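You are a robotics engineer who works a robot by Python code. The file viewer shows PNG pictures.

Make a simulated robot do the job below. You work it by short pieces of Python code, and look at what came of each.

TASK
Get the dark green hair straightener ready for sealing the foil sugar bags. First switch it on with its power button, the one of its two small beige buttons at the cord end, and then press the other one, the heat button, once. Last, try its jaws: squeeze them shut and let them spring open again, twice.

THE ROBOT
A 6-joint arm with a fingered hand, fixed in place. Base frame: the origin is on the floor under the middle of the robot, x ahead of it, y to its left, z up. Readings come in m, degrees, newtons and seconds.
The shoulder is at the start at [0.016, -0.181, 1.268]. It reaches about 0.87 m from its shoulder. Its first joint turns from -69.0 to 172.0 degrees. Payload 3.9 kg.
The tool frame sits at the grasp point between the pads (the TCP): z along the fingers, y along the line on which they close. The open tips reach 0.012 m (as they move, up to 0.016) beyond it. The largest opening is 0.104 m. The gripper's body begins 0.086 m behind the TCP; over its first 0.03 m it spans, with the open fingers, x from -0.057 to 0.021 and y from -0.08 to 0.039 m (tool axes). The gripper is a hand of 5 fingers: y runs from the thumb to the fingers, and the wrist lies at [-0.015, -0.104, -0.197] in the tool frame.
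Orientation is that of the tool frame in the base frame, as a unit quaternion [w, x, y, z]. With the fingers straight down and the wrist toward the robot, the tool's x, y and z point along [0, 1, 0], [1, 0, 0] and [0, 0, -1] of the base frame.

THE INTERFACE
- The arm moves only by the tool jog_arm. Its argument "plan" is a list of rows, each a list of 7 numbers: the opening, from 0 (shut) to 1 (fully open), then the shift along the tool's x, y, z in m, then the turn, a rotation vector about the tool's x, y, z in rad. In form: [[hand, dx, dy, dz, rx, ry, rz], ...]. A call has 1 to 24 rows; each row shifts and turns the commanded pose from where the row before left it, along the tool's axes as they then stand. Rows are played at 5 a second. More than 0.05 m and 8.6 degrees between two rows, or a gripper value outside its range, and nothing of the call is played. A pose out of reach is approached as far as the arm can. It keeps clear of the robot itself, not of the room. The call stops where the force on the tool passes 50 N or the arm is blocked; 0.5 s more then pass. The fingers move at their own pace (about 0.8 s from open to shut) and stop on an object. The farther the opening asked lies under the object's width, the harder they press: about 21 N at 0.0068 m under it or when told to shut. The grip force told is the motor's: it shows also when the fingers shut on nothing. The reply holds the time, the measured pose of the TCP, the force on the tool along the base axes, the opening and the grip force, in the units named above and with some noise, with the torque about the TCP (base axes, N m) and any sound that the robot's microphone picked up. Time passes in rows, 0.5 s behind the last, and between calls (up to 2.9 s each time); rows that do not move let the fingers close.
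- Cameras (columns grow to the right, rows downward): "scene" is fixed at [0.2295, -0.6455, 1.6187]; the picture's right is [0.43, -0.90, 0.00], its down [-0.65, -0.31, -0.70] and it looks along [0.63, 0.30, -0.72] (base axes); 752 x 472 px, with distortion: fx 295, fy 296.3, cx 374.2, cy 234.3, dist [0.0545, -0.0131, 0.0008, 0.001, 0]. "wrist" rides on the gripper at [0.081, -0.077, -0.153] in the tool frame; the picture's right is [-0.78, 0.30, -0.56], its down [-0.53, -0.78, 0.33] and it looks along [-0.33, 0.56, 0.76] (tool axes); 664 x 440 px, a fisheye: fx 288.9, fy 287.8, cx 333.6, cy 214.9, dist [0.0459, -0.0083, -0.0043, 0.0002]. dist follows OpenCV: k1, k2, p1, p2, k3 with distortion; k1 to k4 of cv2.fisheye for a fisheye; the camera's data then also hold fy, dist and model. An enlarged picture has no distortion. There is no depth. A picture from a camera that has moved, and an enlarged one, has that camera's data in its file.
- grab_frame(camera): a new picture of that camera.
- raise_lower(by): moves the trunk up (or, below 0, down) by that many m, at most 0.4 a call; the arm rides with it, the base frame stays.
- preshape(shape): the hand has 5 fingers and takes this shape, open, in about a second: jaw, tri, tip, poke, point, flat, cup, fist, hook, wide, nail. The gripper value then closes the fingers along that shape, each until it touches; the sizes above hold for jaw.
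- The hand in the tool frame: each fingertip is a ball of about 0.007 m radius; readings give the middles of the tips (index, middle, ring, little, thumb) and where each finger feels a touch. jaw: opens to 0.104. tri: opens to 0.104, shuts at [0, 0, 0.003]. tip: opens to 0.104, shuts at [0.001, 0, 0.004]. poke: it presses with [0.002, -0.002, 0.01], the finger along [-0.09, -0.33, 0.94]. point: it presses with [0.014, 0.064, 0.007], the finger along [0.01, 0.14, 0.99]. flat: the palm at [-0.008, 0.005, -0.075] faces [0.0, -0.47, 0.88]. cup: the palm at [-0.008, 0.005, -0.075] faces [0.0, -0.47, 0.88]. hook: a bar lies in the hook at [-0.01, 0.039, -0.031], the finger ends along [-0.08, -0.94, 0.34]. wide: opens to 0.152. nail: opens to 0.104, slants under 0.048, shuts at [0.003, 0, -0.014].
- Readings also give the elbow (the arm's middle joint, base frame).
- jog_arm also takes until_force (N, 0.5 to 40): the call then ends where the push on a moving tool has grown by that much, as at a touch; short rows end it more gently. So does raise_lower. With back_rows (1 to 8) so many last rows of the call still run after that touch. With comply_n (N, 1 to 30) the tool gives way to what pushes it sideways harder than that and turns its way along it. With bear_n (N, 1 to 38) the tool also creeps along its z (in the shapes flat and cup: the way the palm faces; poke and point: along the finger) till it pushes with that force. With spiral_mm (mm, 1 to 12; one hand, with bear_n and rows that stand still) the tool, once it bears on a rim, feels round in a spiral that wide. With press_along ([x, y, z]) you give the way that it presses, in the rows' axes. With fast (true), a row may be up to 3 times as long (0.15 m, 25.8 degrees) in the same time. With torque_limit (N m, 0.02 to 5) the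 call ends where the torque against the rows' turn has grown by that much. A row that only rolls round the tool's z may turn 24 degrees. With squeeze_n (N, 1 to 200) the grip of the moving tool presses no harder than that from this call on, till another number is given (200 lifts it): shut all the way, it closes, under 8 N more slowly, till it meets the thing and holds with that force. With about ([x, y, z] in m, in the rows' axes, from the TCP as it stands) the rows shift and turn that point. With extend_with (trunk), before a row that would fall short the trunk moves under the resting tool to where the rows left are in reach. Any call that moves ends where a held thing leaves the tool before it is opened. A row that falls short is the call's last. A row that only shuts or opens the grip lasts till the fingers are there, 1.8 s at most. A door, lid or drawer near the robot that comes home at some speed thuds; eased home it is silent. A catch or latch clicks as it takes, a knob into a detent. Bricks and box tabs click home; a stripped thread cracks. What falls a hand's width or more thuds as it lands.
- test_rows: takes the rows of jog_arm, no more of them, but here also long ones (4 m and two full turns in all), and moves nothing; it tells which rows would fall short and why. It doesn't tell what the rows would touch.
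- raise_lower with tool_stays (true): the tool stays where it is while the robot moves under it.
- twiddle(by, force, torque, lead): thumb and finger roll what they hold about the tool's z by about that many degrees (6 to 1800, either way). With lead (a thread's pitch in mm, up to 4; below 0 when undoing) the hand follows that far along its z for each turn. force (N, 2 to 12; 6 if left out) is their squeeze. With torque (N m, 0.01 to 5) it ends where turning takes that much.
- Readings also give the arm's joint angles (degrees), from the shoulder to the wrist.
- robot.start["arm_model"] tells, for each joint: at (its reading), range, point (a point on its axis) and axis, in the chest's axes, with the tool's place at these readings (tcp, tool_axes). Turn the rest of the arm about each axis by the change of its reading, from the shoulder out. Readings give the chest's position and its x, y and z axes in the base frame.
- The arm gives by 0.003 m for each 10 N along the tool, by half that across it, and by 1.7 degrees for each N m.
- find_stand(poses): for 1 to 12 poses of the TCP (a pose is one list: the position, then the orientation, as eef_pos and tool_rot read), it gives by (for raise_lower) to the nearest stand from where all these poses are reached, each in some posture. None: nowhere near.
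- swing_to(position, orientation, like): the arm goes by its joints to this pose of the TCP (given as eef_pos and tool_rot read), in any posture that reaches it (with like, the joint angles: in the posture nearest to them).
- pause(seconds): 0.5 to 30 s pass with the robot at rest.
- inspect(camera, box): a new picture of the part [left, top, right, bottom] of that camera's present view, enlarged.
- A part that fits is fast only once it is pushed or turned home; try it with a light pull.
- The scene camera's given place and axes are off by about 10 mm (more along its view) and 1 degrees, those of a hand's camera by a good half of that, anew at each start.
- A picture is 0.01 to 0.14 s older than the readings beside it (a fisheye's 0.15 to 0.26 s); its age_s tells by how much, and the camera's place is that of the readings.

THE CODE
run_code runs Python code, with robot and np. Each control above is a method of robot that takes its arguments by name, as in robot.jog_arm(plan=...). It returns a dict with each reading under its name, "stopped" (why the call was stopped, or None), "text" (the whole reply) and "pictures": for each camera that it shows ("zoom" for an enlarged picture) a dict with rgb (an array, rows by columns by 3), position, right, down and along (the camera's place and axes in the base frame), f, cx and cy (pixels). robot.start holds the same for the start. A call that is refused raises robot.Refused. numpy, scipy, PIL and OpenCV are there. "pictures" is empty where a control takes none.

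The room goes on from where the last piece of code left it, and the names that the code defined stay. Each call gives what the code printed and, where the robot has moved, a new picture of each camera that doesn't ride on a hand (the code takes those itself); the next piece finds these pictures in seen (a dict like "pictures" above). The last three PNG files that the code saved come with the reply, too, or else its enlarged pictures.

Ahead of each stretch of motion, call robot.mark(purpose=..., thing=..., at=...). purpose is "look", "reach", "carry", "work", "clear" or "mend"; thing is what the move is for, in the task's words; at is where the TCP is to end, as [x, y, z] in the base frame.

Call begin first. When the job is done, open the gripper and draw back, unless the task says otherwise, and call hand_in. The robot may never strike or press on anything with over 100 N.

Request:
begin()

```text
The code runs in /workdir/runs/start0.
t: 0.0
eef_pos: [0.6037, -0.0915, 1.2693]
tool_rot: [-0.001, 0.707, 0.707, 0.0]
contact_force: [0.2, -1.0, 1.5]
wrist_torque: [0.02, -0.02, 0.01]
width: 0.1036
gripper_force: 0.1
shape: jaw
fingertips: [[0.0058, 0.0572, 0.003], [-0.0114, 0.0587, 0.0042], [-0.0276, 0.0591, -0.0005], [-0.043, 0.0571, -0.0197], [-0.0002, -0.059, 0.0022]]
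joint angles: [75.6, -18.7, 0.0, 76.8, -16.3, -114.8, 4.7]
elbow: [0.3247, -0.0774, 1.2142]
trunk travel left (down, up): [-0.371, 0.086]
chest position: [-0.022, -0.0008, 1.2677]
chest axes: [[0.9997, 0.0, -0.0227], [0.0, 1.0, 0.0012], [0.0227, -0.0012, 0.9997]]
at 0 s; pictures: scene
```

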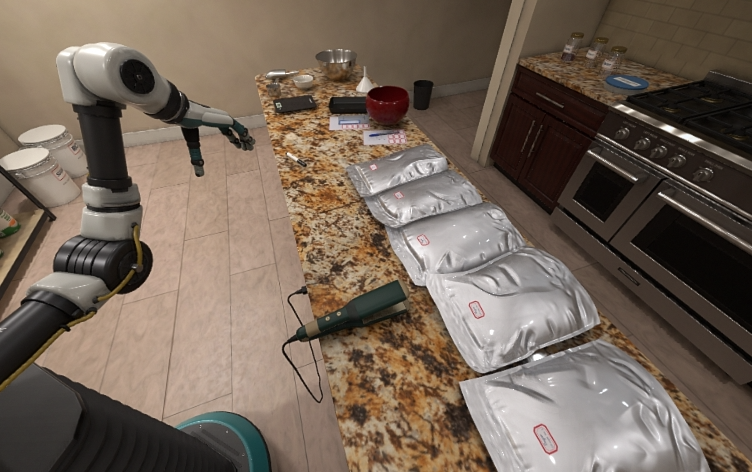

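```python
from PIL import Image
import json
print(robot.start.keys())
print(robot.start['arm_model'])
s=robot.start['pictures']['scene']
print({k:v for k,v in s.items() if k!='rgb'})
z=robot.inspect(camera='scene',box=[270,255,430,375])
Image.fromarray(z['pictures']['zoom']['rgb']).save('z1.png')
print({k:v for k,v in z['pictures']['zoom'].items() if k!='rgb'}, z['pictures']['zoom']['rgb'].shape)
z1=z['pictures']['zoom']
w=robot.grab_frame(camera='wrist')
w0=w['pictures']['wrist']
Image.fromarray(w0['rgb']).save('w0.png')
print({k:v for k,v in w0.items() if k!='rgb'})
```

```text
dict_keys(['stopped', 'text', 't', 'eef_pos', 'tool_rot', 'contact_force', 'wrist_torque', 'width', 'gripper_force', 'shape', 'fingertips', 'joint angles', 'elbow', 'trunk travel left (down, up)', 'chest position', 'chest axes', 'pictures', 'arm_model'])
{'at': [75.63, -18.74, 0.0, 76.78, -16.27, -114.8, 4.71], 'range': [[-66.0, 170.0], [-23.0, 147.0], [0.0, 0.0], [2.0, 144.0], [-164.0, 164.0], [-115.0, 115.0], [-172.0, 172.0]], 'point': [[0.0375, -0.1101, 0.0012], [0.0375, -0.1798, 0.0013], [0.1286, -0.148, -0.0219], [0.3486, -0.0736, -0.0471], [0.4172, -0.057, 0.0258], [0.5139, -0.1032, 0.2124], [0.548, -0.1032, 0.1692]], 'axis': [[0.0, -1.0, 0.0012], [-0.2463, -0.0011, -0.9692], [0.0, 0.0, 0.0], [0.3113, -0.9471, -0.078], [0.4497, 0.0745, 0.8901], [0.0643, -0.9966, 0.051], [0.62, -0.0001, -0.7846]], 'slides': [False, False, False, False, False, False, False], 'tcp': [0.6228, -0.0882, 0.0176], 'tool_axes': [[0.0002, 1.0, 0.0], [0.9997, -0.0002, 0.023], [0.023, 0.0, -0.9997]]}
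{'position': array([ 0.2295, -0.6455,  1.6187]), 'right': array([ 0.4281, -0.9037,  0.    ]), 'down': array([-0.6485, -0.3072, -0.6965]), 'along': array([ 0.6294,  0.2982, -0.7176]), 'f': 295.0, 'cx': 374.2, 'cy': 234.3, 'fy': 296.3, 'dist': array([ 0.0545, -0.0131,  0.0008,  0.001 ,  0.    ]), 'model': 'radial', 'age_s': 0.025}
{'position': array([ 0.2295, -0.6455,  1.6187]), 'right': array([ 0.4281, -0.9037,  0.    ]), 'down': array([-0.6485, -0.3072, -0.6965]), 'along': array([ 0.6294,  0.2982, -0.7176]), 'f': 1180.3, 'cx': 472.0, 'cy': -82.1, 'age_s': 0.025} (472, 752, 3)
{'position': array([ 0.5282, -0.0123,  1.4236]), 'right': array([ 0.2971, -0.7772,  0.5547]), 'down': array([-0.7771, -0.5345, -0.3325]), 'along': array([ 0.5549, -0.3322, -0.7627]), 'f': 288.9, 'cx': 333.6, 'cy': 214.9, 'fy': 287.8, 'dist': array([ 0.0459, -0.0083, -0.0043,  0.0002]), 'model': 'fisheye', 'age_s': 0.192}
at 0 s; pictures: z1.png, w0.png
```

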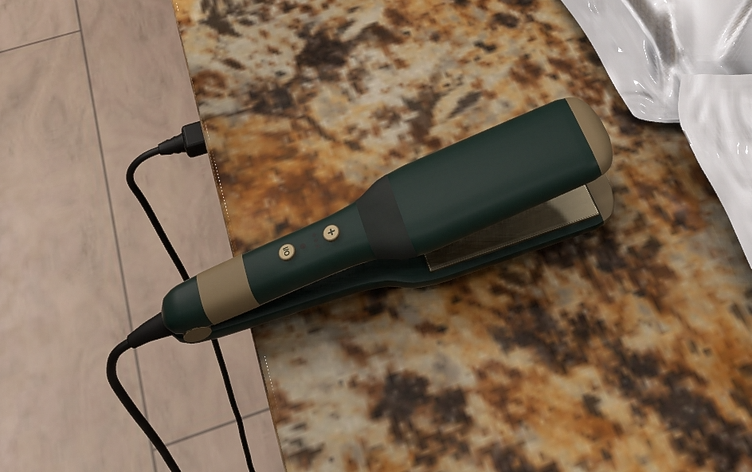

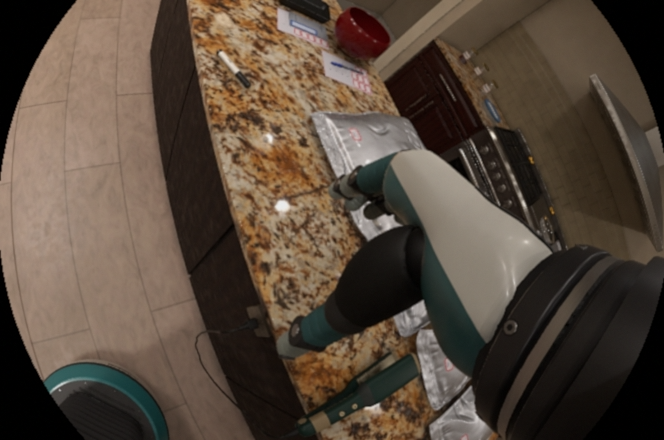

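```python
z=robot.inspect(camera='scene',box=[290,290,380,350])
z2=z['pictures']['zoom']; Image.fromarray(z2['rgb']).save('z2.png')
print({k:v for k,v in z2.items() if k!='rgb'})
z=robot.inspect(camera='wrist',box=[275,335,435,440])
z3=z['pictures']['zoom']; Image.fromarray(z3['rgb']).save('z3.png')
print({k:v for k,v in z3.items() if k!='rgb'}, z3['rgb'].shape)
z=robot.inspect(camera='scene',box=[345,270,425,330])
z4=z['pictures']['zoom']; Image.fromarray(z4['rgb']).save('z4.png')
print({k:v for k,v in z4.items() if k!='rgb'})
```

```text
{'position': array([ 0.2295, -0.6455,  1.6187]), 'right': array([ 0.4281, -0.9037,  0.    ]), 'down': array([-0.6485, -0.3072, -0.6965]), 'along': array([ 0.6294,  0.2982, -0.7176]), 'f': 2356.1, 'cx': 687.3, 'cy': -440.5, 'age_s': 0.025}
{'position': array([ 0.5282, -0.0123,  1.4236]), 'right': array([ 0.2971, -0.7772,  0.5547]), 'down': array([-0.7771, -0.5345, -0.3325]), 'along': array([ 0.5549, -0.3322, -0.7627]), 'f': 941.8, 'cx': 238.0, 'cy': -350.1, 'age_s': 0.192} (664, 664, 3)
{'position': array([ 0.2295, -0.6455,  1.6187]), 'right': array([ 0.4281, -0.9037,  0.    ]), 'down': array([-0.6485, -0.3072, -0.6965]), 'along': array([ 0.6294,  0.2982, -0.7176]), 'f': 2346.7, 'cx': 290.3, 'cy': -281.9, 'age_s': 0.025}
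at 0 s; pictures: z2.png, z3.png, z4.png
```

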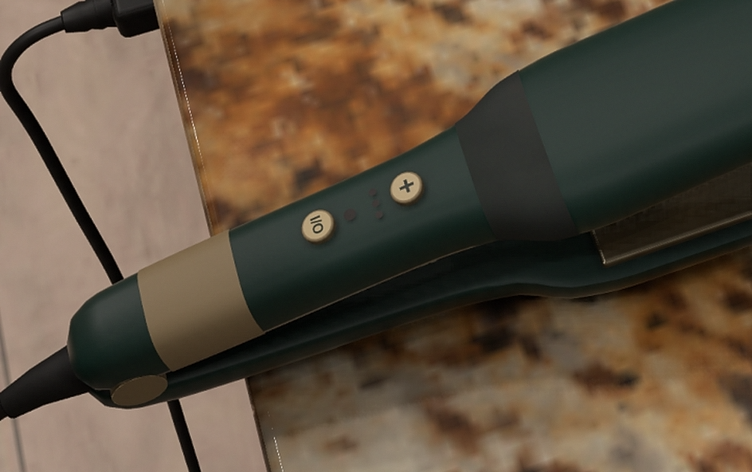

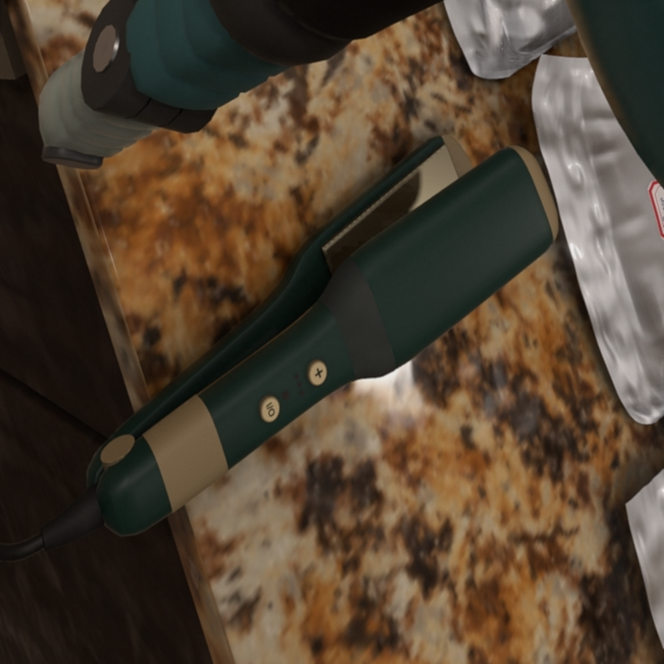

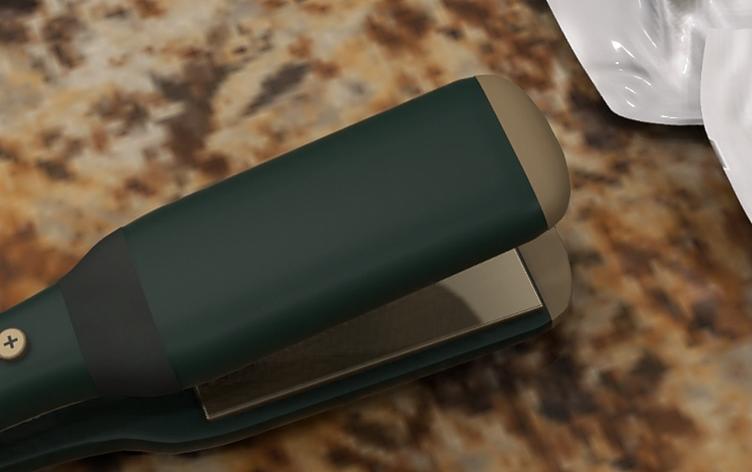

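```python
def ray(p,u,v):
    d=p['along']+p['right']*(u-p['cx'])/p['f']+p['down']*(v-p['cy'])/p.get('fy',p['f'])
    return np.array(p['position']),d/np.linalg.norm(d)
def tri(*rs):
    A=np.zeros((3,3));b=np.zeros(3)
    for o,d in rs:
        M=np.eye(3)-np.outer(d,d);A+=M;b+=M@o
    x=np.linalg.solve(A,b)
    return x,[round(float(np.linalg.norm(np.cross(x-o,d))),4) for o,d in rs]
def onz(r,z):
    o,d=r;return o+d*(z-o[2])/d[2]
np.set_printoptions(precision=4,suppress=True)
print('power',tri(ray(z2,318,226),ray(z3,270,409)))
print('heat',tri(ray(z2,406,187),ray(z3,318,373)))
print('cord',tri(ray(z1,133,340),ray(z3,45,540)))
print('upper tip L',tri(ray(z4,475,77),ray(z3,512,148)))
print('upper tip R',tri(ray(z4,548,228),ray(z3,553,240)))
print('bagcorner',tri(ray(z1,640,120),ray(z3,482,77)))
print('band',tri(ray(z2,229,231),ray(z3,199,395)), tri(ray(z2,264,330),ray(z3,229,469)))
```

```text
power (array([ 0.5031, -0.3856,  0.9481]), [0.0042, 0.0042])
heat (array([ 0.5239, -0.4058,  0.954 ]), [0.0041, 0.0041])
cord (array([ 0.4278, -0.3115,  0.9026]), [0.0055, 0.0055])
upper tip L (array([ 0.6662, -0.5037,  0.9728]), [0.0045, 0.0045])
upper tip R (array([ 0.6261, -0.5468,  0.9719]), [0.0018, 0.0018])
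bagcorner (array([ 0.7228, -0.5443,  0.899 ]), [0.0041, 0.0041])
band (array([ 0.4974, -0.3541,  0.9304]), [0.0036, 0.0036]) (array([ 0.4737, -0.3823,  0.9307]), [0.0036, 0.0036])
at 0 s; pictures: none, as the robot has not moved
```

```python
for zz in (0.89,0.90):
    print(onz(ray(z1,178,10),zz),onz(ray(z1,232,235),zz),onz(ray(z1,285,465),zz))
robot.mark(purpose='reach',thing='power button of the hair straightener',at=[0.503,-0.386,0.95])
r=robot.preshape(shape='poke')
print(r['text'])
w1=robot.grab_frame(camera='wrist')['pictures']['wrist']
Image.fromarray(w1['rgb']).save('w1.png')
z5=robot.inspect(camera='wrist',box=[270,150,430,310])['pictures']['zoom']; Image.fromarray(z5['rgb']).save('z5.png')
z6=robot.inspect(camera='scene',box=[160,90,290,190])['pictures']['zoom']; Image.fromarray(z6['rgb']).save('z6.png')
r0=r
```

```text
[ 0.6752 -0.1741  0.89  ] [ 0.526  -0.3238  0.89  ] [ 0.4123 -0.4361  0.89  ]
[ 0.6691 -0.1806  0.9   ] [ 0.5219 -0.3282  0.9   ] [ 0.4098 -0.439   0.9   ]
t: 1.6
eef_pos: [0.6032, -0.0914, 1.2697]
tool_rot: [-0.002, 0.707, 0.707, 0.001]
contact_force: [0.8, 0.7, 0.7]
wrist_torque: [0.01, 0.03, 0.01]
width: 0.0001
gripper_force: 0.2
shape: poke
fingertips: [[0.0026, 0.0071, 0.0048], [-0.0087, -0.0032, -0.0453], [-0.0253, -0.0067, -0.0518], [-0.0378, -0.0089, -0.0563], [0.0111, 0.003, -0.0378]]
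joint angles: [75.7, -18.7, 0.0, 76.8, -16.2, -114.9, 4.8]
elbow: [0.3248, -0.076, 1.2139]
trunk travel left (down, up): [-0.371, 0.086]
chest position: [-0.0221, -0.0007, 1.2677]
chest axes: [[0.9997, 0.0, -0.0226], [0.0, 1.0, 0.0012], [0.0226, -0.0012, 0.9997]]
at 2 s; pictures: scene, w1.png, z5.png, z6.png
```

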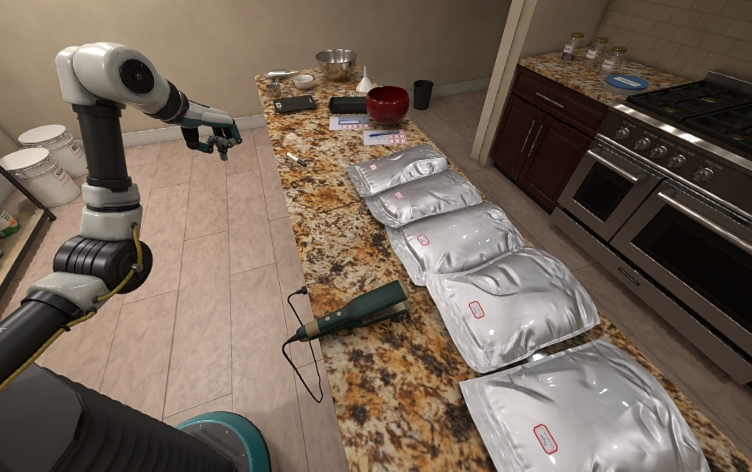

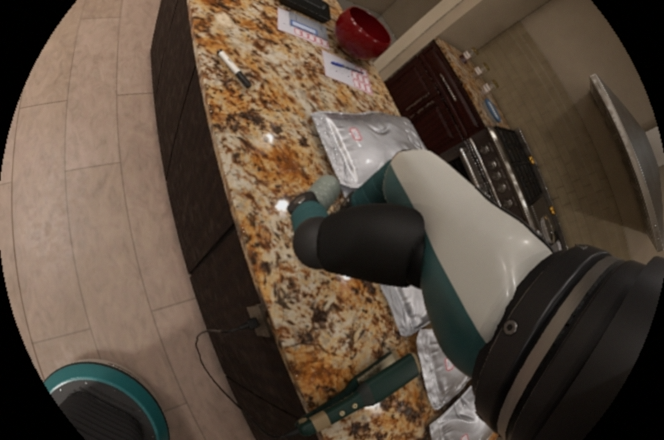

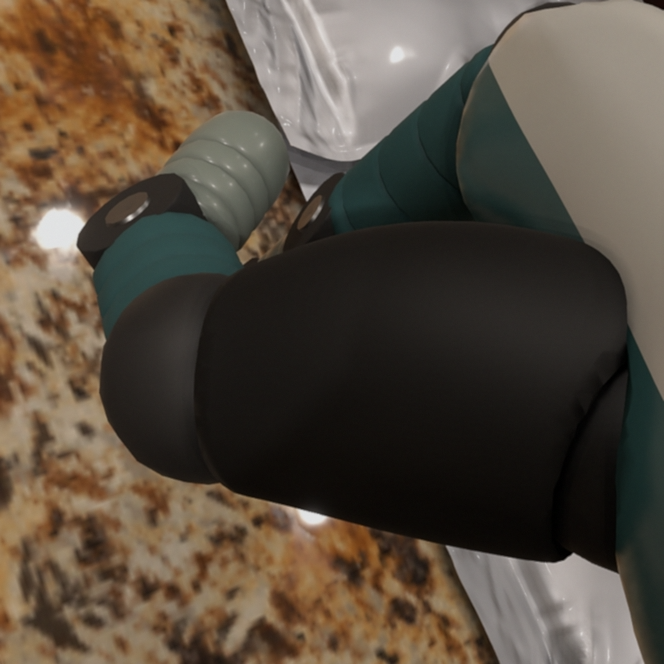

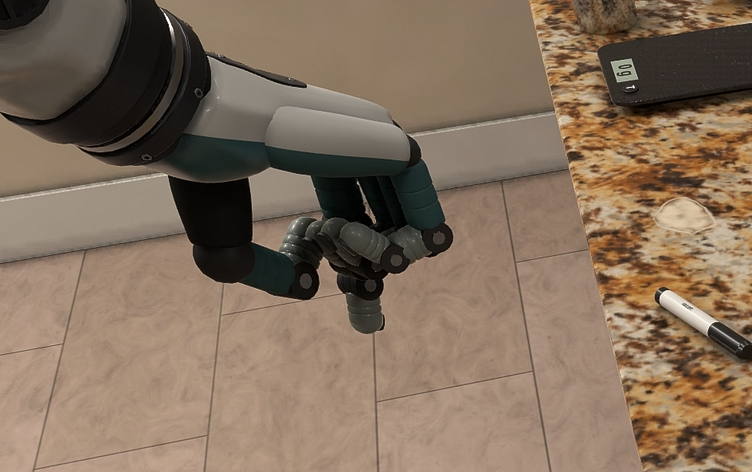

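```python
g=robot.grab_frame(camera='scene')
print(g['text']); print(g.keys())
from scipy.spatial.transform import Rotation as Rot
def q2R(q): return Rot.from_quat([q[1],q[2],q[3],q[0]]).as_matrix()
def R2q(R):
    x,y,z,w=Rot.from_matrix(R).as_quat(); return [float(w),float(x),float(y),float(z)]
def mkR(yaw,tilt):
    a=np.radians(yaw); y=np.array([np.cos(a),np.sin(a),0]); z=np.array([0,0,-1.]); x=np.cross(y,z)
    return np.c_[x,y,z]@Rot.from_rotvec([-np.radians(tilt),0,0]).as_matrix()
print(mkR(0,0),mkR(-44,25))
def rows_to(p0,R0,p1,R1,hand=0,step=0.04,ang=7,n=None):
    rv=Rot.from_matrix(R0.T@R1).as_rotvec()
    if n is None: n=int(max(1,np.ceil(np.linalg.norm(p1-p0)/step),np.ceil(np.degrees(np.linalg.norm(rv))/ang)))
    rows=[];R=R0.copy()
    for i in range(n):
        d=R.T@((p1-p0)/n); rows.append([hand,*map(float,d),*map(float,rv/n)]); R=R@Rot.from_rotvec(rv/n).as_matrix()
    return rows
p0=np.array(r0['eef_pos']);R0=q2R(r0['tool_rot'])
for yaw,tilt in[(-44,25),(-44,15),(-20,20)]:
    R1=mkR(yaw,tilt)
    rows=rows_to(p0,R0,np.array([0.50,-0.385,1.03]),R1)+rows_to(np.array([0.50,-0.385,1.03]),R1,np.array([0.50,-0.385,0.94]),R1)+rows_to(np.array([0.50,-0.385,0.94]),R1,np.array([0.63,-0.51,0.93]),R1)
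    print(yaw,tilt,len(rows),robot.test_rows(plan=rows)['text'])
```

```text
taken
dict_keys(['stopped', 'text', 'taken', 'pictures'])
[[ 0.  1.  0.]
 [ 1.  0.  0.]
 [ 0.  0. -1.]] [[ 0.6947  0.6519  0.304 ]
 [ 0.7193 -0.6296 -0.2936]
 [ 0.      0.4226 -0.9063]]
-44 25 18 every row is in reach
fingertips at the last pose, as now bent (base frame): [[0.637, -0.514, 0.93], [0.607, -0.501, 0.971], [0.591, -0.507, 0.977], [0.579, -0.514, 0.978], [0.627, -0.493, 0.967]]
-44 15 18 every row is in reach
fingertips at the last pose, as now bent (base frame): [[0.636, -0.514, 0.929], [0.612, -0.506, 0.975], [0.597, -0.513, 0.981], [0.585, -0.52, 0.983], [0.631, -0.497, 0.969]]
-20 20 18 every row is in reach
fingertips at the last pose, as now bent (base frame): [[0.637, -0.511, 0.929], [0.609, -0.512, 0.973], [0.597, -0.524, 0.979], [0.589, -0.535, 0.981], [0.623, -0.497, 0.968]]
at 2 s; pictures: scene
```

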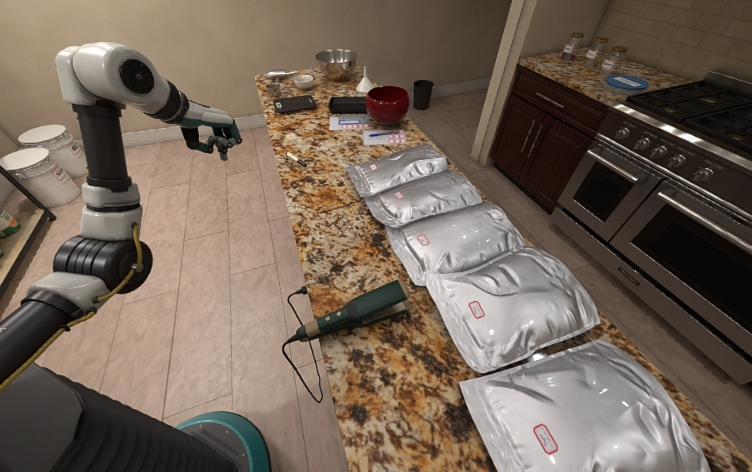

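```python
import cv2
camP=R0.T@(w1['position']-p0); camR=R0.T@np.c_[w1['right'],w1['down'],w1['along']]
print(camP,camR)
Kw=np.array([[288.9,0,333.6],[0,287.8,214.9],[0,0,1]]);Dw=np.array([0.0459,-0.0083,-0.0043,0.0002])
def wproj(X,p,R):
    c=camR.T@(R.T@(X-p)-camP)
    return cv2.fisheye.projectPoints(c.reshape(1,1,3),np.zeros(3),np.zeros(3),Kw,Dw)[0].ravel()
PB=np.array([0.5031,-0.3856,0.9481]);HB=np.array([0.5239,-0.4058,0.954])
print('tip',wproj(np.array([0.002,-0.002,0.01]),np.zeros(3),np.eye(3)))
for yaw,tilt in[(-44,20),(-30,20)]:
  R1=mkR(yaw,tilt)
  for off in ([0,0,0.15],[0,0,0.10],[0,0,0.05],[0,0,0.03],[0.02,0.05,0.10],[0.02,0.05,0.07],[-0.02,0.03,0.08],[-0.04,0.04,0.06],[-0.04,0.0,0.08]):
    p=PB+off
    print(yaw,tilt,off,wproj(PB,p,R1),wproj(HB,p,R1))
```

```text
[ 0.0799 -0.0764 -0.1527] [[-0.7762 -0.5337 -0.3359]
 [ 0.2957 -0.7785  0.5537]
 [-0.5569  0.3303  0.762 ]]
tip [321.5494 270.5193]
-44 20 [0, 0, 0.15] [239.3333 334.8526] [249.3692 309.3921]
-44 20 [0, 0, 0.1] [261.6925 319.0026] [272.329  290.4672]
-44 20 [0, 0, 0.05] [291.8069 297.2113] [302.3983 265.4483]
-44 20 [0, 0, 0.03] [306.7515 286.2105] [316.9438 253.252 ]
-44 20 [0.02, 0.05, 0.1] [310.7863 322.0989] [318.0202 296.1736]
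-44 20 [0.02, 0.05, 0.07] [329.6647 311.0043] [336.3863 283.6658]
-44 20 [-0.02, 0.03, 0.08] [288.4027 282.5964] [297.531  256.7553]
-44 20 [-0.04, 0.04, 0.06] [298.4483 251.6927] [307.1321 227.6065]
-44 20 [-0.04, 0.0, 0.08] [253.0949 269.3641] [264.9195 242.8972]
-30 20 [0, 0, 0.15] [239.3333 334.8526] [254.921  312.9922]
-30 20 [0, 0, 0.1] [261.6925 319.0026] [278.4882 294.6015]
-30 20 [0, 0, 0.05] [291.8069 297.2113] [309.2037 270.2892]
-30 20 [0, 0, 0.03] [306.7515 286.2105] [324.0012 258.4392]
-30 20 [0.02, 0.05, 0.1] [311.9039 334.5977] [324.6116 311.1683]
-30 20 [0.02, 0.05, 0.07] [331.3233 324.2571] [343.7293 299.4876]
-30 20 [-0.02, 0.03, 0.08] [295.3013 289.1422] [309.6477 267.0924]
-30 20 [-0.04, 0.04, 0.06] [310.1447 260.3894] [323.4831 240.2129]
-30 20 [-0.04, 0.0, 0.08] [262.4383 268.6622] [279.4434 247.1964]
at 2 s; pictures: none, as the robot has not moved
```

```python
R1=mkR(-44,22)
tipT=np.array([0.002,-0.002,0.01])
p1=PB+np.array([0,0,0.065])-R1@tipT
def smooth_rows(p0,R0,p1,R1,n,hand=0):
    rv=Rot.from_matrix(R0.T@R1).as_rotvec()
    t=np.linspace(0,1,n+1); s=0.5*t+0.5*(3*t**2-2*t**3)
    rows=[];R=R0.copy()
    for ds in np.diff(s):
        d=R.T@((p1-p0)*ds); rows.append([hand,*map(float,d),*map(float,rv*ds)]); R=R@Rot.from_rotvec(rv*ds).as_matrix()
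    return rows
rows=smooth_rows(p0,R0,p1,R1,12)
robot.mark(purpose='reach',thing='power button of the hair straightener',at=[float(v) for v in PB-R1@tipT])
r=robot.jog_arm(plan=rows)
print(p1,R2q(R1));print(r['text'])
r1=r
w2=robot.grab_frame(camera='wrist')['pictures']['wrist']
Image.fromarray(w2['rgb']).save('w2.png')
z7=robot.inspect(camera='wrist',box=[230,220,350,340])['pictures']['zoom']; Image.fromarray(z7['rgb']).save('z7.png')
z8=robot.inspect(camera='scene',box=[270,265,380,345])['pictures']['zoom']; Image.fromarray(z8['rgb']).save('z8.png')
```

```text
[ 0.5003 -0.3857  1.0231] [0.17564060632649373, 0.9035925866444237, 0.38355229714425315, 0.07455501408938198]
t: 5.2
eef_pos: [0.5012, -0.3844, 1.0248]
tool_rot: [0.175, 0.903, 0.384, 0.074]
contact_force: [0.3, -0.3, 0.0]
wrist_torque: [0.01, 0.07, -0.04]
width: 0.0001
gripper_force: 0.1
shape: poke
fingertips: [[0.0034, 0.0003, 0.0037], [-0.0087, -0.0047, -0.0469], [-0.0245, -0.0074, -0.0549], [-0.0369, -0.0091, -0.0617], [0.0057, -0.0024, -0.0417]]
joint angles: [18.0, 11.0, 0.0, 114.0, -27.3, -84.7, 35.8]
elbow: [0.1363, -0.2443, 0.9682]
joints allow a turn about the tool's z of: [70.0, -130.0]
trunk travel left (down, up): [-0.371, 0.086]
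chest position: [-0.0237, -0.0025, 1.2669]
chest axes: [[0.9998, 0.0, -0.0215], [0.0, 1.0, 0.0025], [0.0215, -0.0025, 0.9998]]
at 5 s; pictures: scene, w2.png, z7.png, z8.png
```

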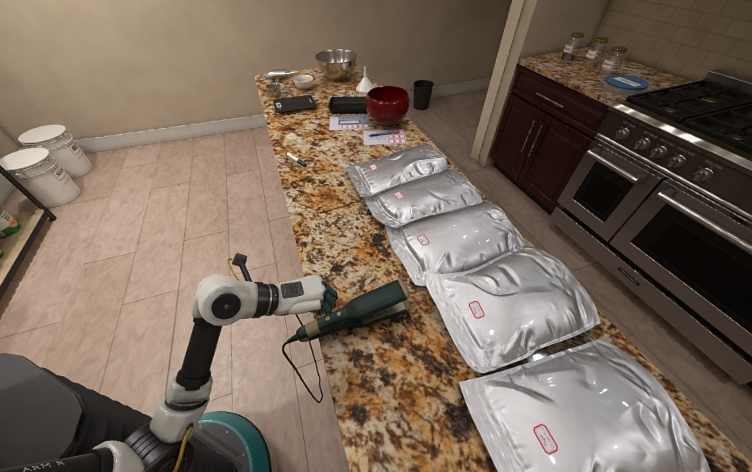

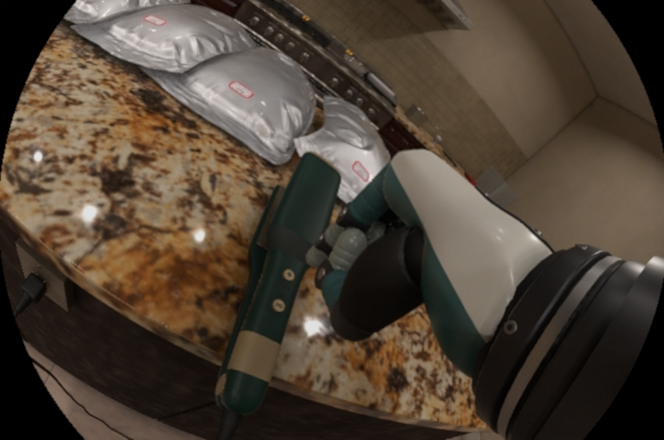

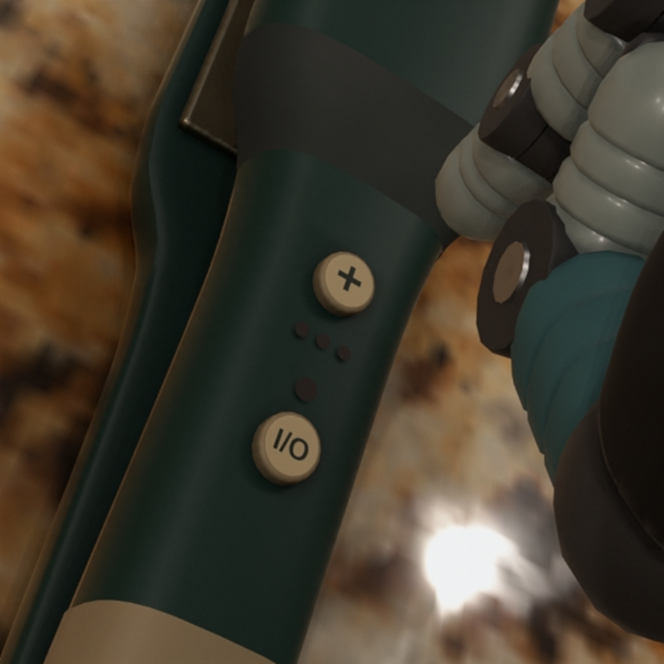

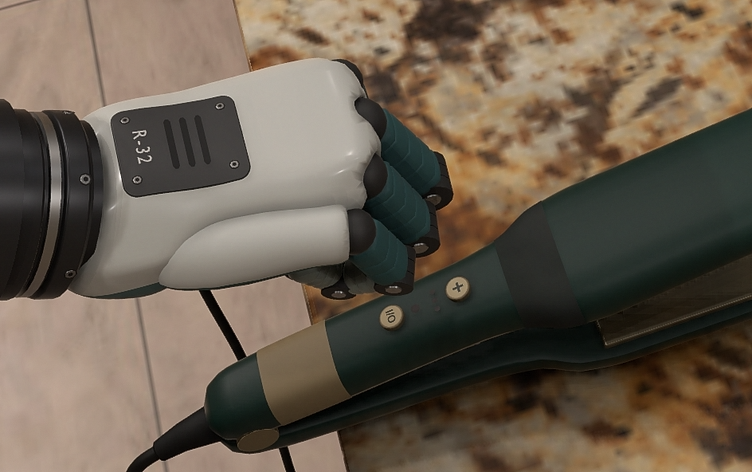

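```python
def proj(p,X):
    d=X-p['position']; z=d@p['along']
    return np.array([p['cx']+p['f']*(d@p['right'])/z,p['cy']+p.get('fy',p['f'])*(d@p['down'])/z])
pe=np.array(r1['eef_pos']);Re=q2R(r1['tool_rot'])
tipW=pe+Re@np.array(r1['fingertips'][0])
print('tip',tipW,proj(z7,tipW),'rad px',0.007*z7['f']/((tipW-z7['position'])@z7['along']), z7['f'],z7['cx'],z7['cy'])
print('pw',tri(ray(z2,318,225),ray(z7,289,446)),tri(ray(z3,270,409),ray(z7,289,446)))
print('ht',tri(ray(z2,406,186),ray(z7,347,280)),tri(ray(z3,318,373),ray(z7,347,280)))
z9=robot.inspect(camera='wrist',box=[270,235,350,315])['pictures']['zoom']
im=z9['rgb'].copy()
for i in (0,4):
    X=pe+Re@np.array(r1['fingertips'][i]); c=proj(z9,X); rad=0.007*z9['f']/((X-z9['position'])@z9['along'])
    print(c,rad)
    cv2.circle(im,tuple(int(round(v)) for v in c),int(rad),(255,0,0),1)
Image.fromarray(im).save('z9.png')
z10=robot.inspect(camera='wrist',box=[220,140,380,300])['pictures']['zoom']; Image.fromarray(z10['rgb']).save('z10.png')
z11=robot.inspect(camera='wrist',box=[190,290,330,430])['pictures']['zoom']; Image.fromarray(z11['rgb']).save('z11.png')
```

```text
tip [ 0.5048 -0.3831  1.0215] [522.5148 236.9393] rad px 54.17710295640875 1438.7 572.9 -25.9
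pw (array([ 0.5047, -0.3893,  0.9553]), [0.0002, 0.0002]) (array([ 0.5004, -0.3679,  0.9749]), [0.0043, 0.0043])
ht (array([ 0.5255, -0.4094,  0.9618]), [0.0007, 0.0007]) (array([ 0.5196, -0.3858,  0.9811]), [0.004, 0.004])
[446.7771 252.544 ] 84.53992919798266
[768.3345 137.3579] 105.40889594029136
at 5 s; pictures: z9.png, z10.png, z11.png
```

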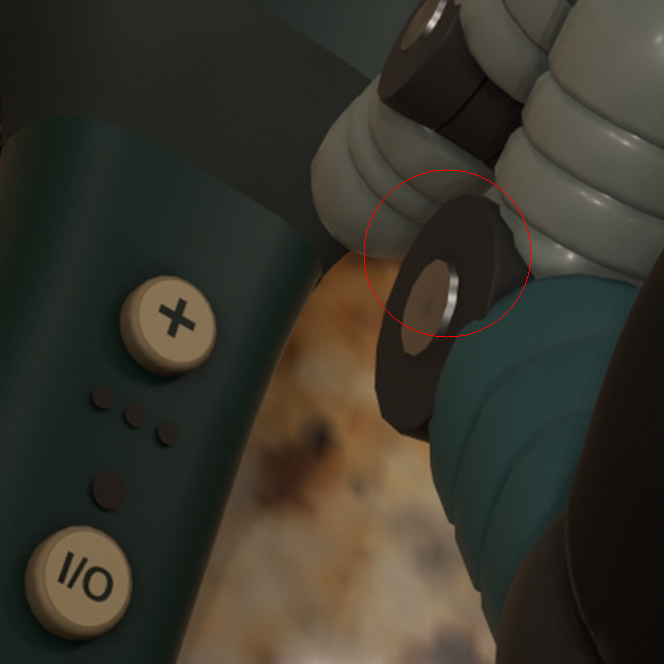

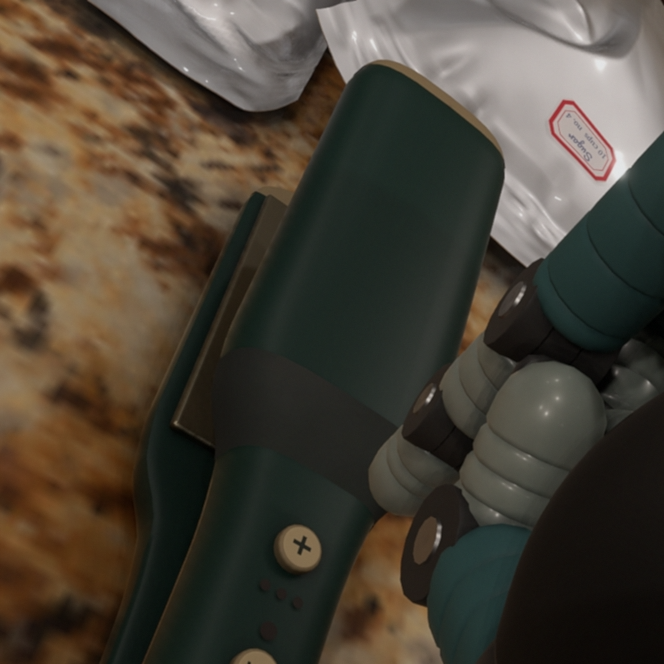

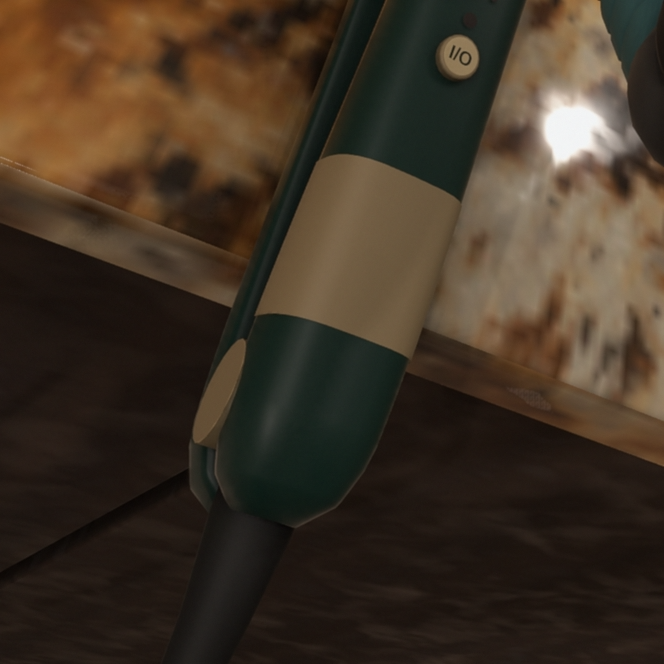

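```python
def projN(p,X):
    X=np.asarray(X,float).reshape(-1,3)
    C=(X-p['position'])@np.c_[p['right'],p['down'],p['along']]
    m=p.get('model')
    K=np.array([[p['f'],0,p['cx']],[0,p.get('fy',p['f']),p['cy']],[0,0,1]])
    if m=='fisheye':
        r=np.hypot(C[:,0],C[:,1]);th=np.arctan2(r,C[:,2]);k=p['dist']
        td=th*(1+k[0]*th**2+k[1]*th**4+k[2]*th**6+k[3]*th**8)
        return np.c_[K[0,0]*td*C[:,0]/r+K[0,2],K[1,1]*td*C[:,1]/r+K[1,2]]
    if m=='radial':
        return cv2.projectPoints(C.reshape(-1,1,3),np.zeros(3),np.zeros(3),K,np.array(p['dist']))[0].reshape(-1,2)
    return np.c_[K[0,0]*C[:,0]/C[:,2]+K[0,2],K[1,1]*C[:,1]/C[:,2]+K[1,2]]
X0,X1,Y0,Y1,RES=0.35,1.05,-0.70,0.10,0.001
def ortho(p,zz=0.9):
    xs=np.arange(X0,X1,RES);ys=np.arange(Y0,Y1,RES)
    gx,gy=np.meshgrid(xs,ys)
    uv=projN(p,np.c_[gx.ravel(),gy.ravel(),np.full(gx.size,zz)]).astype(np.float32)
    return cv2.remap(p['rgb'],uv[:,0].reshape(gx.shape),uv[:,1].reshape(gx.shape),cv2.INTER_CUBIC)
zs=robot.inspect(camera='scene',box=[250,170,520,440])['pictures']['zoom']
zwA=robot.inspect(camera='wrist',box=[20,100,260,340])['pictures']['zoom']
zwB=robot.inspect(camera='wrist',box=[280,280,480,439])['pictures']['zoom']
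oS=ortho(s);oW0=ortho(w0);oW2=ortho(w2);oZ3=ortho(z3)
Image.fromarray(np.hstack([oS,oW0,oW2])).save('o.png')
Image.fromarray(np.hstack([ortho(z1),oZ3,ortho(zwA)])).save('o2.png')
```

```text
at 5 s; pictures: none, as the robot has not moved
```

View /workdir/runs/start0/o.png

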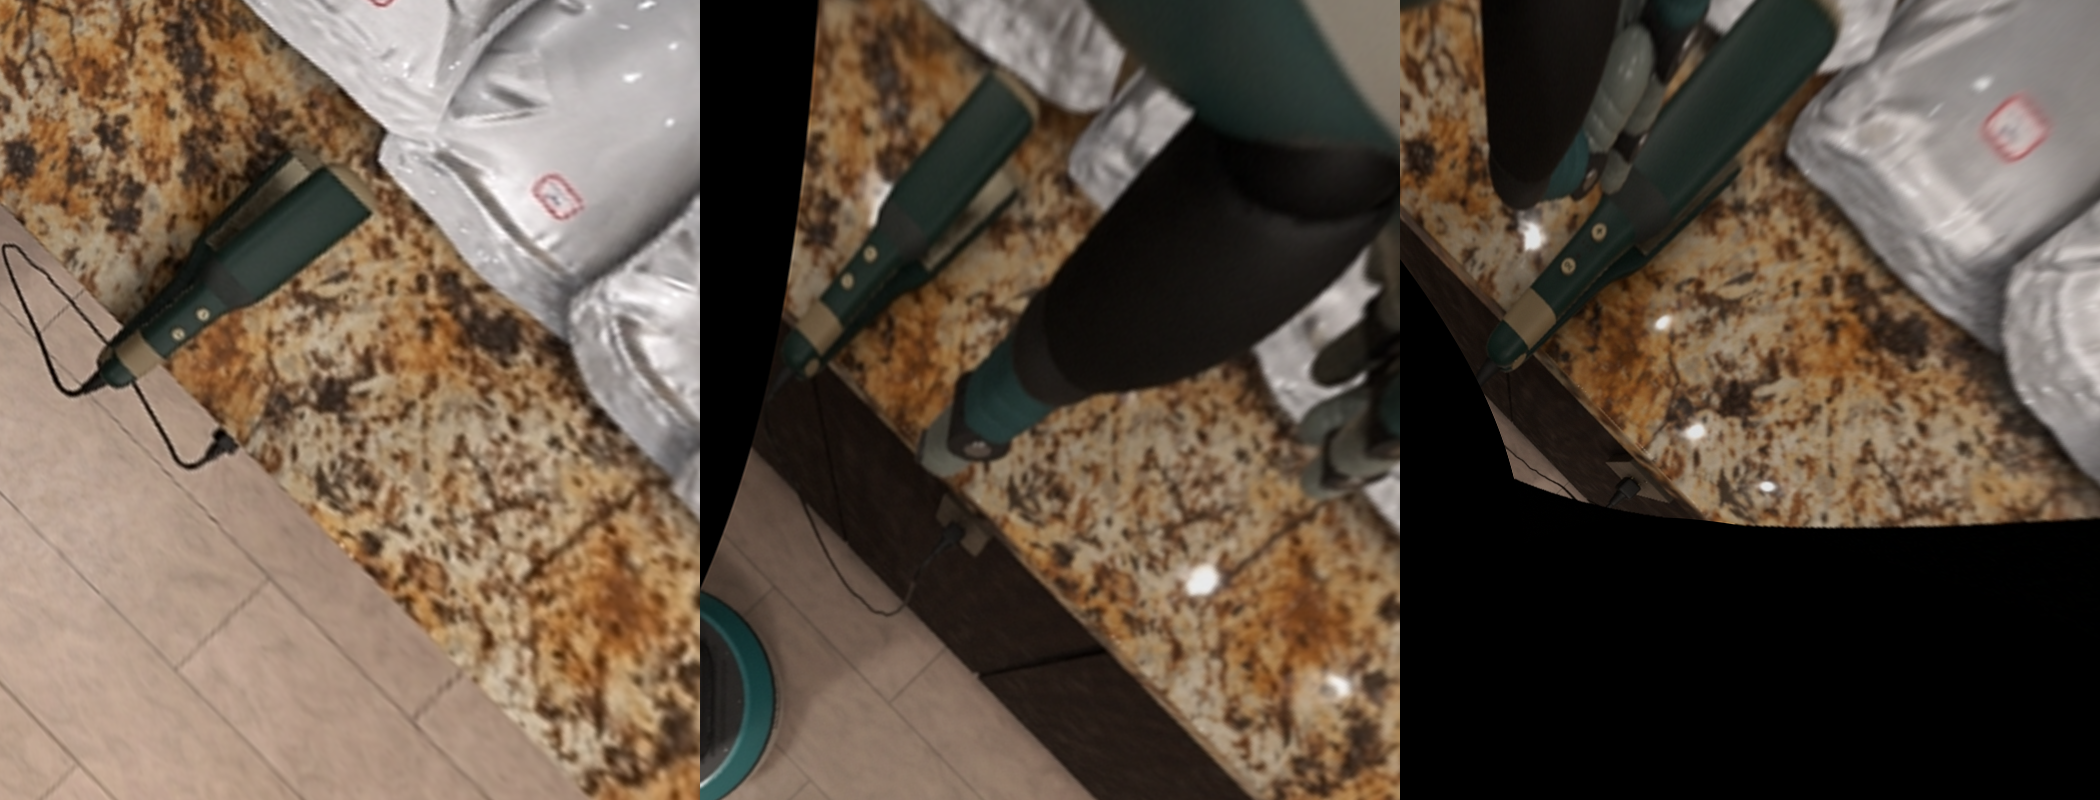

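View /workdir/runs/start0/o2.png

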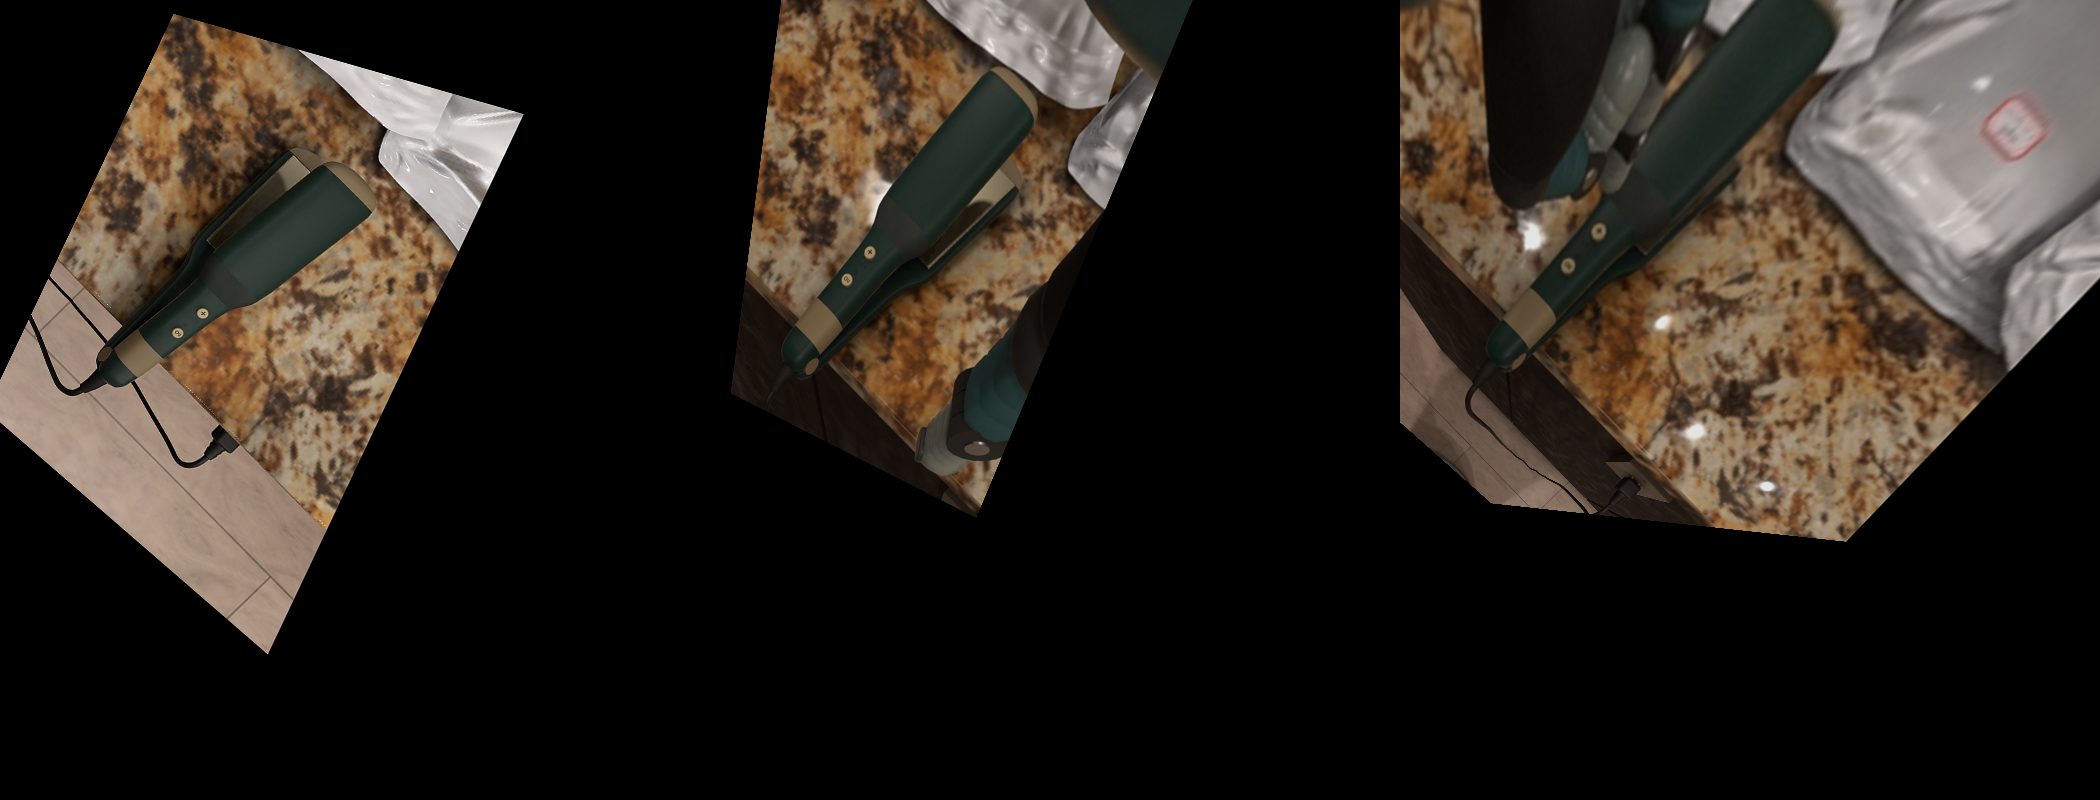

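```python
from scipy.optimize import least_squares
def gray(o):
    g=cv2.cvtColor(o,cv2.COLOR_RGB2GRAY).astype(np.float32)
    return cv2.GaussianBlur(g,(0,0),1.2)-cv2.GaussianBlur(g,(0,0),9)
def corr(p,d):
    q=dict(p);Rc=np.c_[p['right'],p['down'],p['along']]
    q['position']=p['position']+Rc@d[:3]; Rn=Rc@Rot.from_rotvec(d[3:6]).as_matrix()
    q['right'],q['down'],q['along']=Rn.T
    return q
def match(pa,pb,da,db,zz,sr=25,h=18,thr=0.8,step=20):
    ca,cb=corr(pa,da),corr(pb,db)
    oa,ob=ortho(ca,zz),ortho(cb,zz);ga,gb=gray(oa),gray(ob);out=[]
    for y in range(h+sr,ga.shape[0]-h-sr,step):
        for x in range(h+sr,ga.shape[1]-h-sr,step):
            t=oa[y-h:y+h+1,x-h:x+h+1].astype(int)
            if (t.sum(2)==0).any(): continue
            if ((t[...,0]-t[...,2])>12).mean()<0.85 or t[...,0].std()<15: continue
            X=np.array([X0+x*RES,Y0+y*RES,zz])
            if (X[0]-0.524)*0.70-(X[1]+0.326)*0.71<0.025: continue
            m=cv2.matchTemplate(gb[y-h-sr:y+h+sr+1,x-h-sr:x+h+sr+1],ga[y-h:y+h+1,x-h:x+h+1],cv2.TM_CCOEFF_NORMED)
            j,i=np.unravel_index(m.argmax(),m.shape)
            if m[j,i]<thr or min(i,j)==0 or max(i,j)==2*sr: continue
            t=ob[y+j-sr-h:y+j-sr+h+1,x+i-sr-h:x+i-sr+h+1].astype(int)
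            if (t.sum(2)==0).any() or ((t[...,0]-t[...,2])>12).mean()<0.85: continue
            di=0.5*(m[j,i-1]-m[j,i+1])/(m[j,i-1]-2*m[j,i]+m[j,i+1]);dj=0.5*(m[j-1,i]-m[j+1,i])/(m[j-1,i]-2*m[j,i]+m[j+1,i])
            Xb=X+np.array([(i-sr+di)*RES,(j-sr+dj)*RES,0])
            def dirn(c,X):
                v=np.c_[c['right'],c['down'],c['along']].T@(X-c['position']);return v/np.linalg.norm(v)
            out.append((dirn(ca,X),dirn(cb,Xb),X,Xb))
    return out
def wray(p,d,v):
    c=corr(p,d);return c['position'],v@np.c_[c['right'],c['down'],c['along']].T
def pv(p,u,v):
    x=np.array([(u-p['cx'])/p['f'],(v-p['cy'])/p.get('fy',p['f']),1]);return x/np.linalg.norm(x)
pairs=[(z1,'s',z3,'w'),(z1,'s',zwA,'w'),(z1,'s',zwB,'w'),(zs,'s',w0,'w'),(zs,'s',w1,'w'),(zs,'s',w2,'w'),(z3,'w',zwA,'w'),(z3,'w',zwB,'w'),(w1,'w',zwA,'w')]
D={'s':np.zeros(6),'w':np.zeros(6)};ZC=0.90
pts3={'pw':[(z2,'s',318,225),(z3,'w',270,409),(z7,'w',289,446)],'ht':[(z2,'s',406,186),(z3,'w',318.5,373),(z7,'w',347,280)]}
known=[(z9,'w',393,180,tipW,0.0008)]
def solve(M,verbose=True):
    def res(x):
        d={'s':x[:6],'w':x[6:12]};zc=x[12];r=[x[:3]/np.array([.007,.007,.012]),x[3:6]/np.radians(.8),x[6:9]/.005,x[9:12]/np.radians(.5)]
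        for (pa,ka,pb,kb),m in zip(pairs,M):
            if not m: continue
            oa,va=wray(pa,d[ka],np.array([e[0] for e in m]));ob,vb=wray(pb,d[kb],np.array([e[1] for e in m]))
            A=oa+va*((zc-oa[2])/va[:,2])[:,None];B=ob+vb*((zc-ob[2])/vb[:,2])[:,None]
            r.append(((A-B)[:,:2]/0.0015).ravel())
        for k,ob in pts3.items():
            rs=[wray(p,d[kk],pv(p,u,v)) for p,kk,u,v in ob];X,_=tri(*rs)
            for o,dd in rs: r.append(np.cross(X-o,dd)/0.0005)
        for p,kk,u,v,X,sg in known:
            o,dd=wray(p,d[kk],pv(p,u,v));r.append(np.cross(X-o,dd)/sg)
        return np.concatenate(r)
    so=least_squares(res,np.r_[D['s'],D['w'],ZC],loss='soft_l1',x_scale=0.01)
    x=so.x
    if verbose:
        print('s',x[:3],np.degrees(x[3:6]),'w',x[6:9],np.degrees(x[9:12]),'z',x[12],'med',np.median(abs(so.fun)),[len(m) for m in M])
        print('sd',np.sqrt(np.diag(np.linalg.inv(so.jac.T@so.jac))))
        d={'s':x[:6],'w':x[6:12]}
        for k,ob in pts3.items(): print(k,tri(*[wray(p,d[kk],pv(p,u,v)) for p,kk,u,v in ob]))
        for p,kk,u,v,X,sg in known:
            o,dd=wray(p,d[kk],pv(p,u,v));print('known',np.linalg.norm(np.cross(X-o,dd)))
    return x
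for it in range(3):
    M=[match(pa,pb,D[ka],D[kb],ZC,sr=25 if it==0 else 8) for pa,ka,pb,kb in pairs]
    x=solve(M);D={'s':x[:6],'w':x[6:12]};ZC=x[12]
# overlay checks
def over(p,k,r,name,idx=range(5)):
    c=corr(p,D[k]);im=p['rgb'].copy();P=np.array(r['eef_pos']);R=q2R(r['tool_rot'])
    for i in idx:
        X=P+R@np.array(r['fingertips'][i]);uv=projN(c,X)[0];rad=0.007*c['f']/((X-c['position'])@c['along'])
        cv2.circle(im,tuple(int(round(v)) for v in uv),int(rad),(255,0,0),1)
    Image.fromarray(im).save(name)
over(z6,'s',r0,'c1.png');over(z5,'w',r0,'c2.png');over(z10,'w',r1,'c3.png')
z12=robot.inspect(camera='wrist',box=[290,200,400,310])['pictures']['zoom']; over(z12,'w',r1,'c3.png')
```

```text
s [-0.0107 -0.0063  0.003 ] [-0.2946 -0.5362 -0.0137] w [ 0.0046  0.0044 -0.0096] [ 0.0029  0.3675 -0.2257] z 0.9159014584828187 med 0.3682220766032499 [42, 71, 4, 225, 210, 174, 33, 2, 101]
sd [0.0018 0.0019 0.0021 0.0018 0.0022 0.0017 0.0007 0.0012 0.0018 0.0015
 0.0027 0.0014 0.002 ]
pw (array([ 0.4934, -0.3786,  0.9712]), [0.0003, 0.0012, 0.001])
ht (array([ 0.5137, -0.3982,  0.9771]), [0.0005, 0.0014, 0.001])
known 0.0009928534328366764
s [-0.0093 -0.0069  0.002 ] [-0.3801 -0.4944  0.0547] w [ 0.0043  0.0044 -0.0085] [-0.0462  0.5048 -0.193 ] z 0.915032341335013 med 0.39419256067489233 [36, 54, 0, 226, 211, 160, 29, 2, 97]
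sd [0.0019 0.0019 0.0023 0.0018 0.0023 0.0017 0.0008 0.0012 0.0019 0.0015
 0.0027 0.0015 0.002 ]
pw (array([ 0.4937, -0.3798,  0.9703]), [0.0002, 0.0012, 0.0011])
ht (array([ 0.514 , -0.3995,  0.9763]), [0.0004, 0.0014, 0.0011])
known 0.0011563021671081928
s [-0.0096 -0.0069  0.0019] [-0.3736 -0.4823  0.0522] w [ 0.0042  0.0044 -0.0086] [-0.0417  0.5085 -0.1872] z 0.9150977187626432 med 0.39457203997280327 [38, 56, 1, 228, 215, 159, 29, 2, 96]
sd [0.0019 0.0019 0.0022 0.0018 0.0023 0.0017 0.0008 0.0012 0.0019 0.0015
 0.0027 0.0015 0.002 ]
pw (array([ 0.4937, -0.3798,  0.9704]), [0.0002, 0.0012, 0.0011])
ht (array([ 0.514 , -0.3994,  0.9763]), [0.0004, 0.0014, 0.0011])
known 0.0011277325957551984
at 5 s; pictures: c1.png, c2.png, c3.png
```

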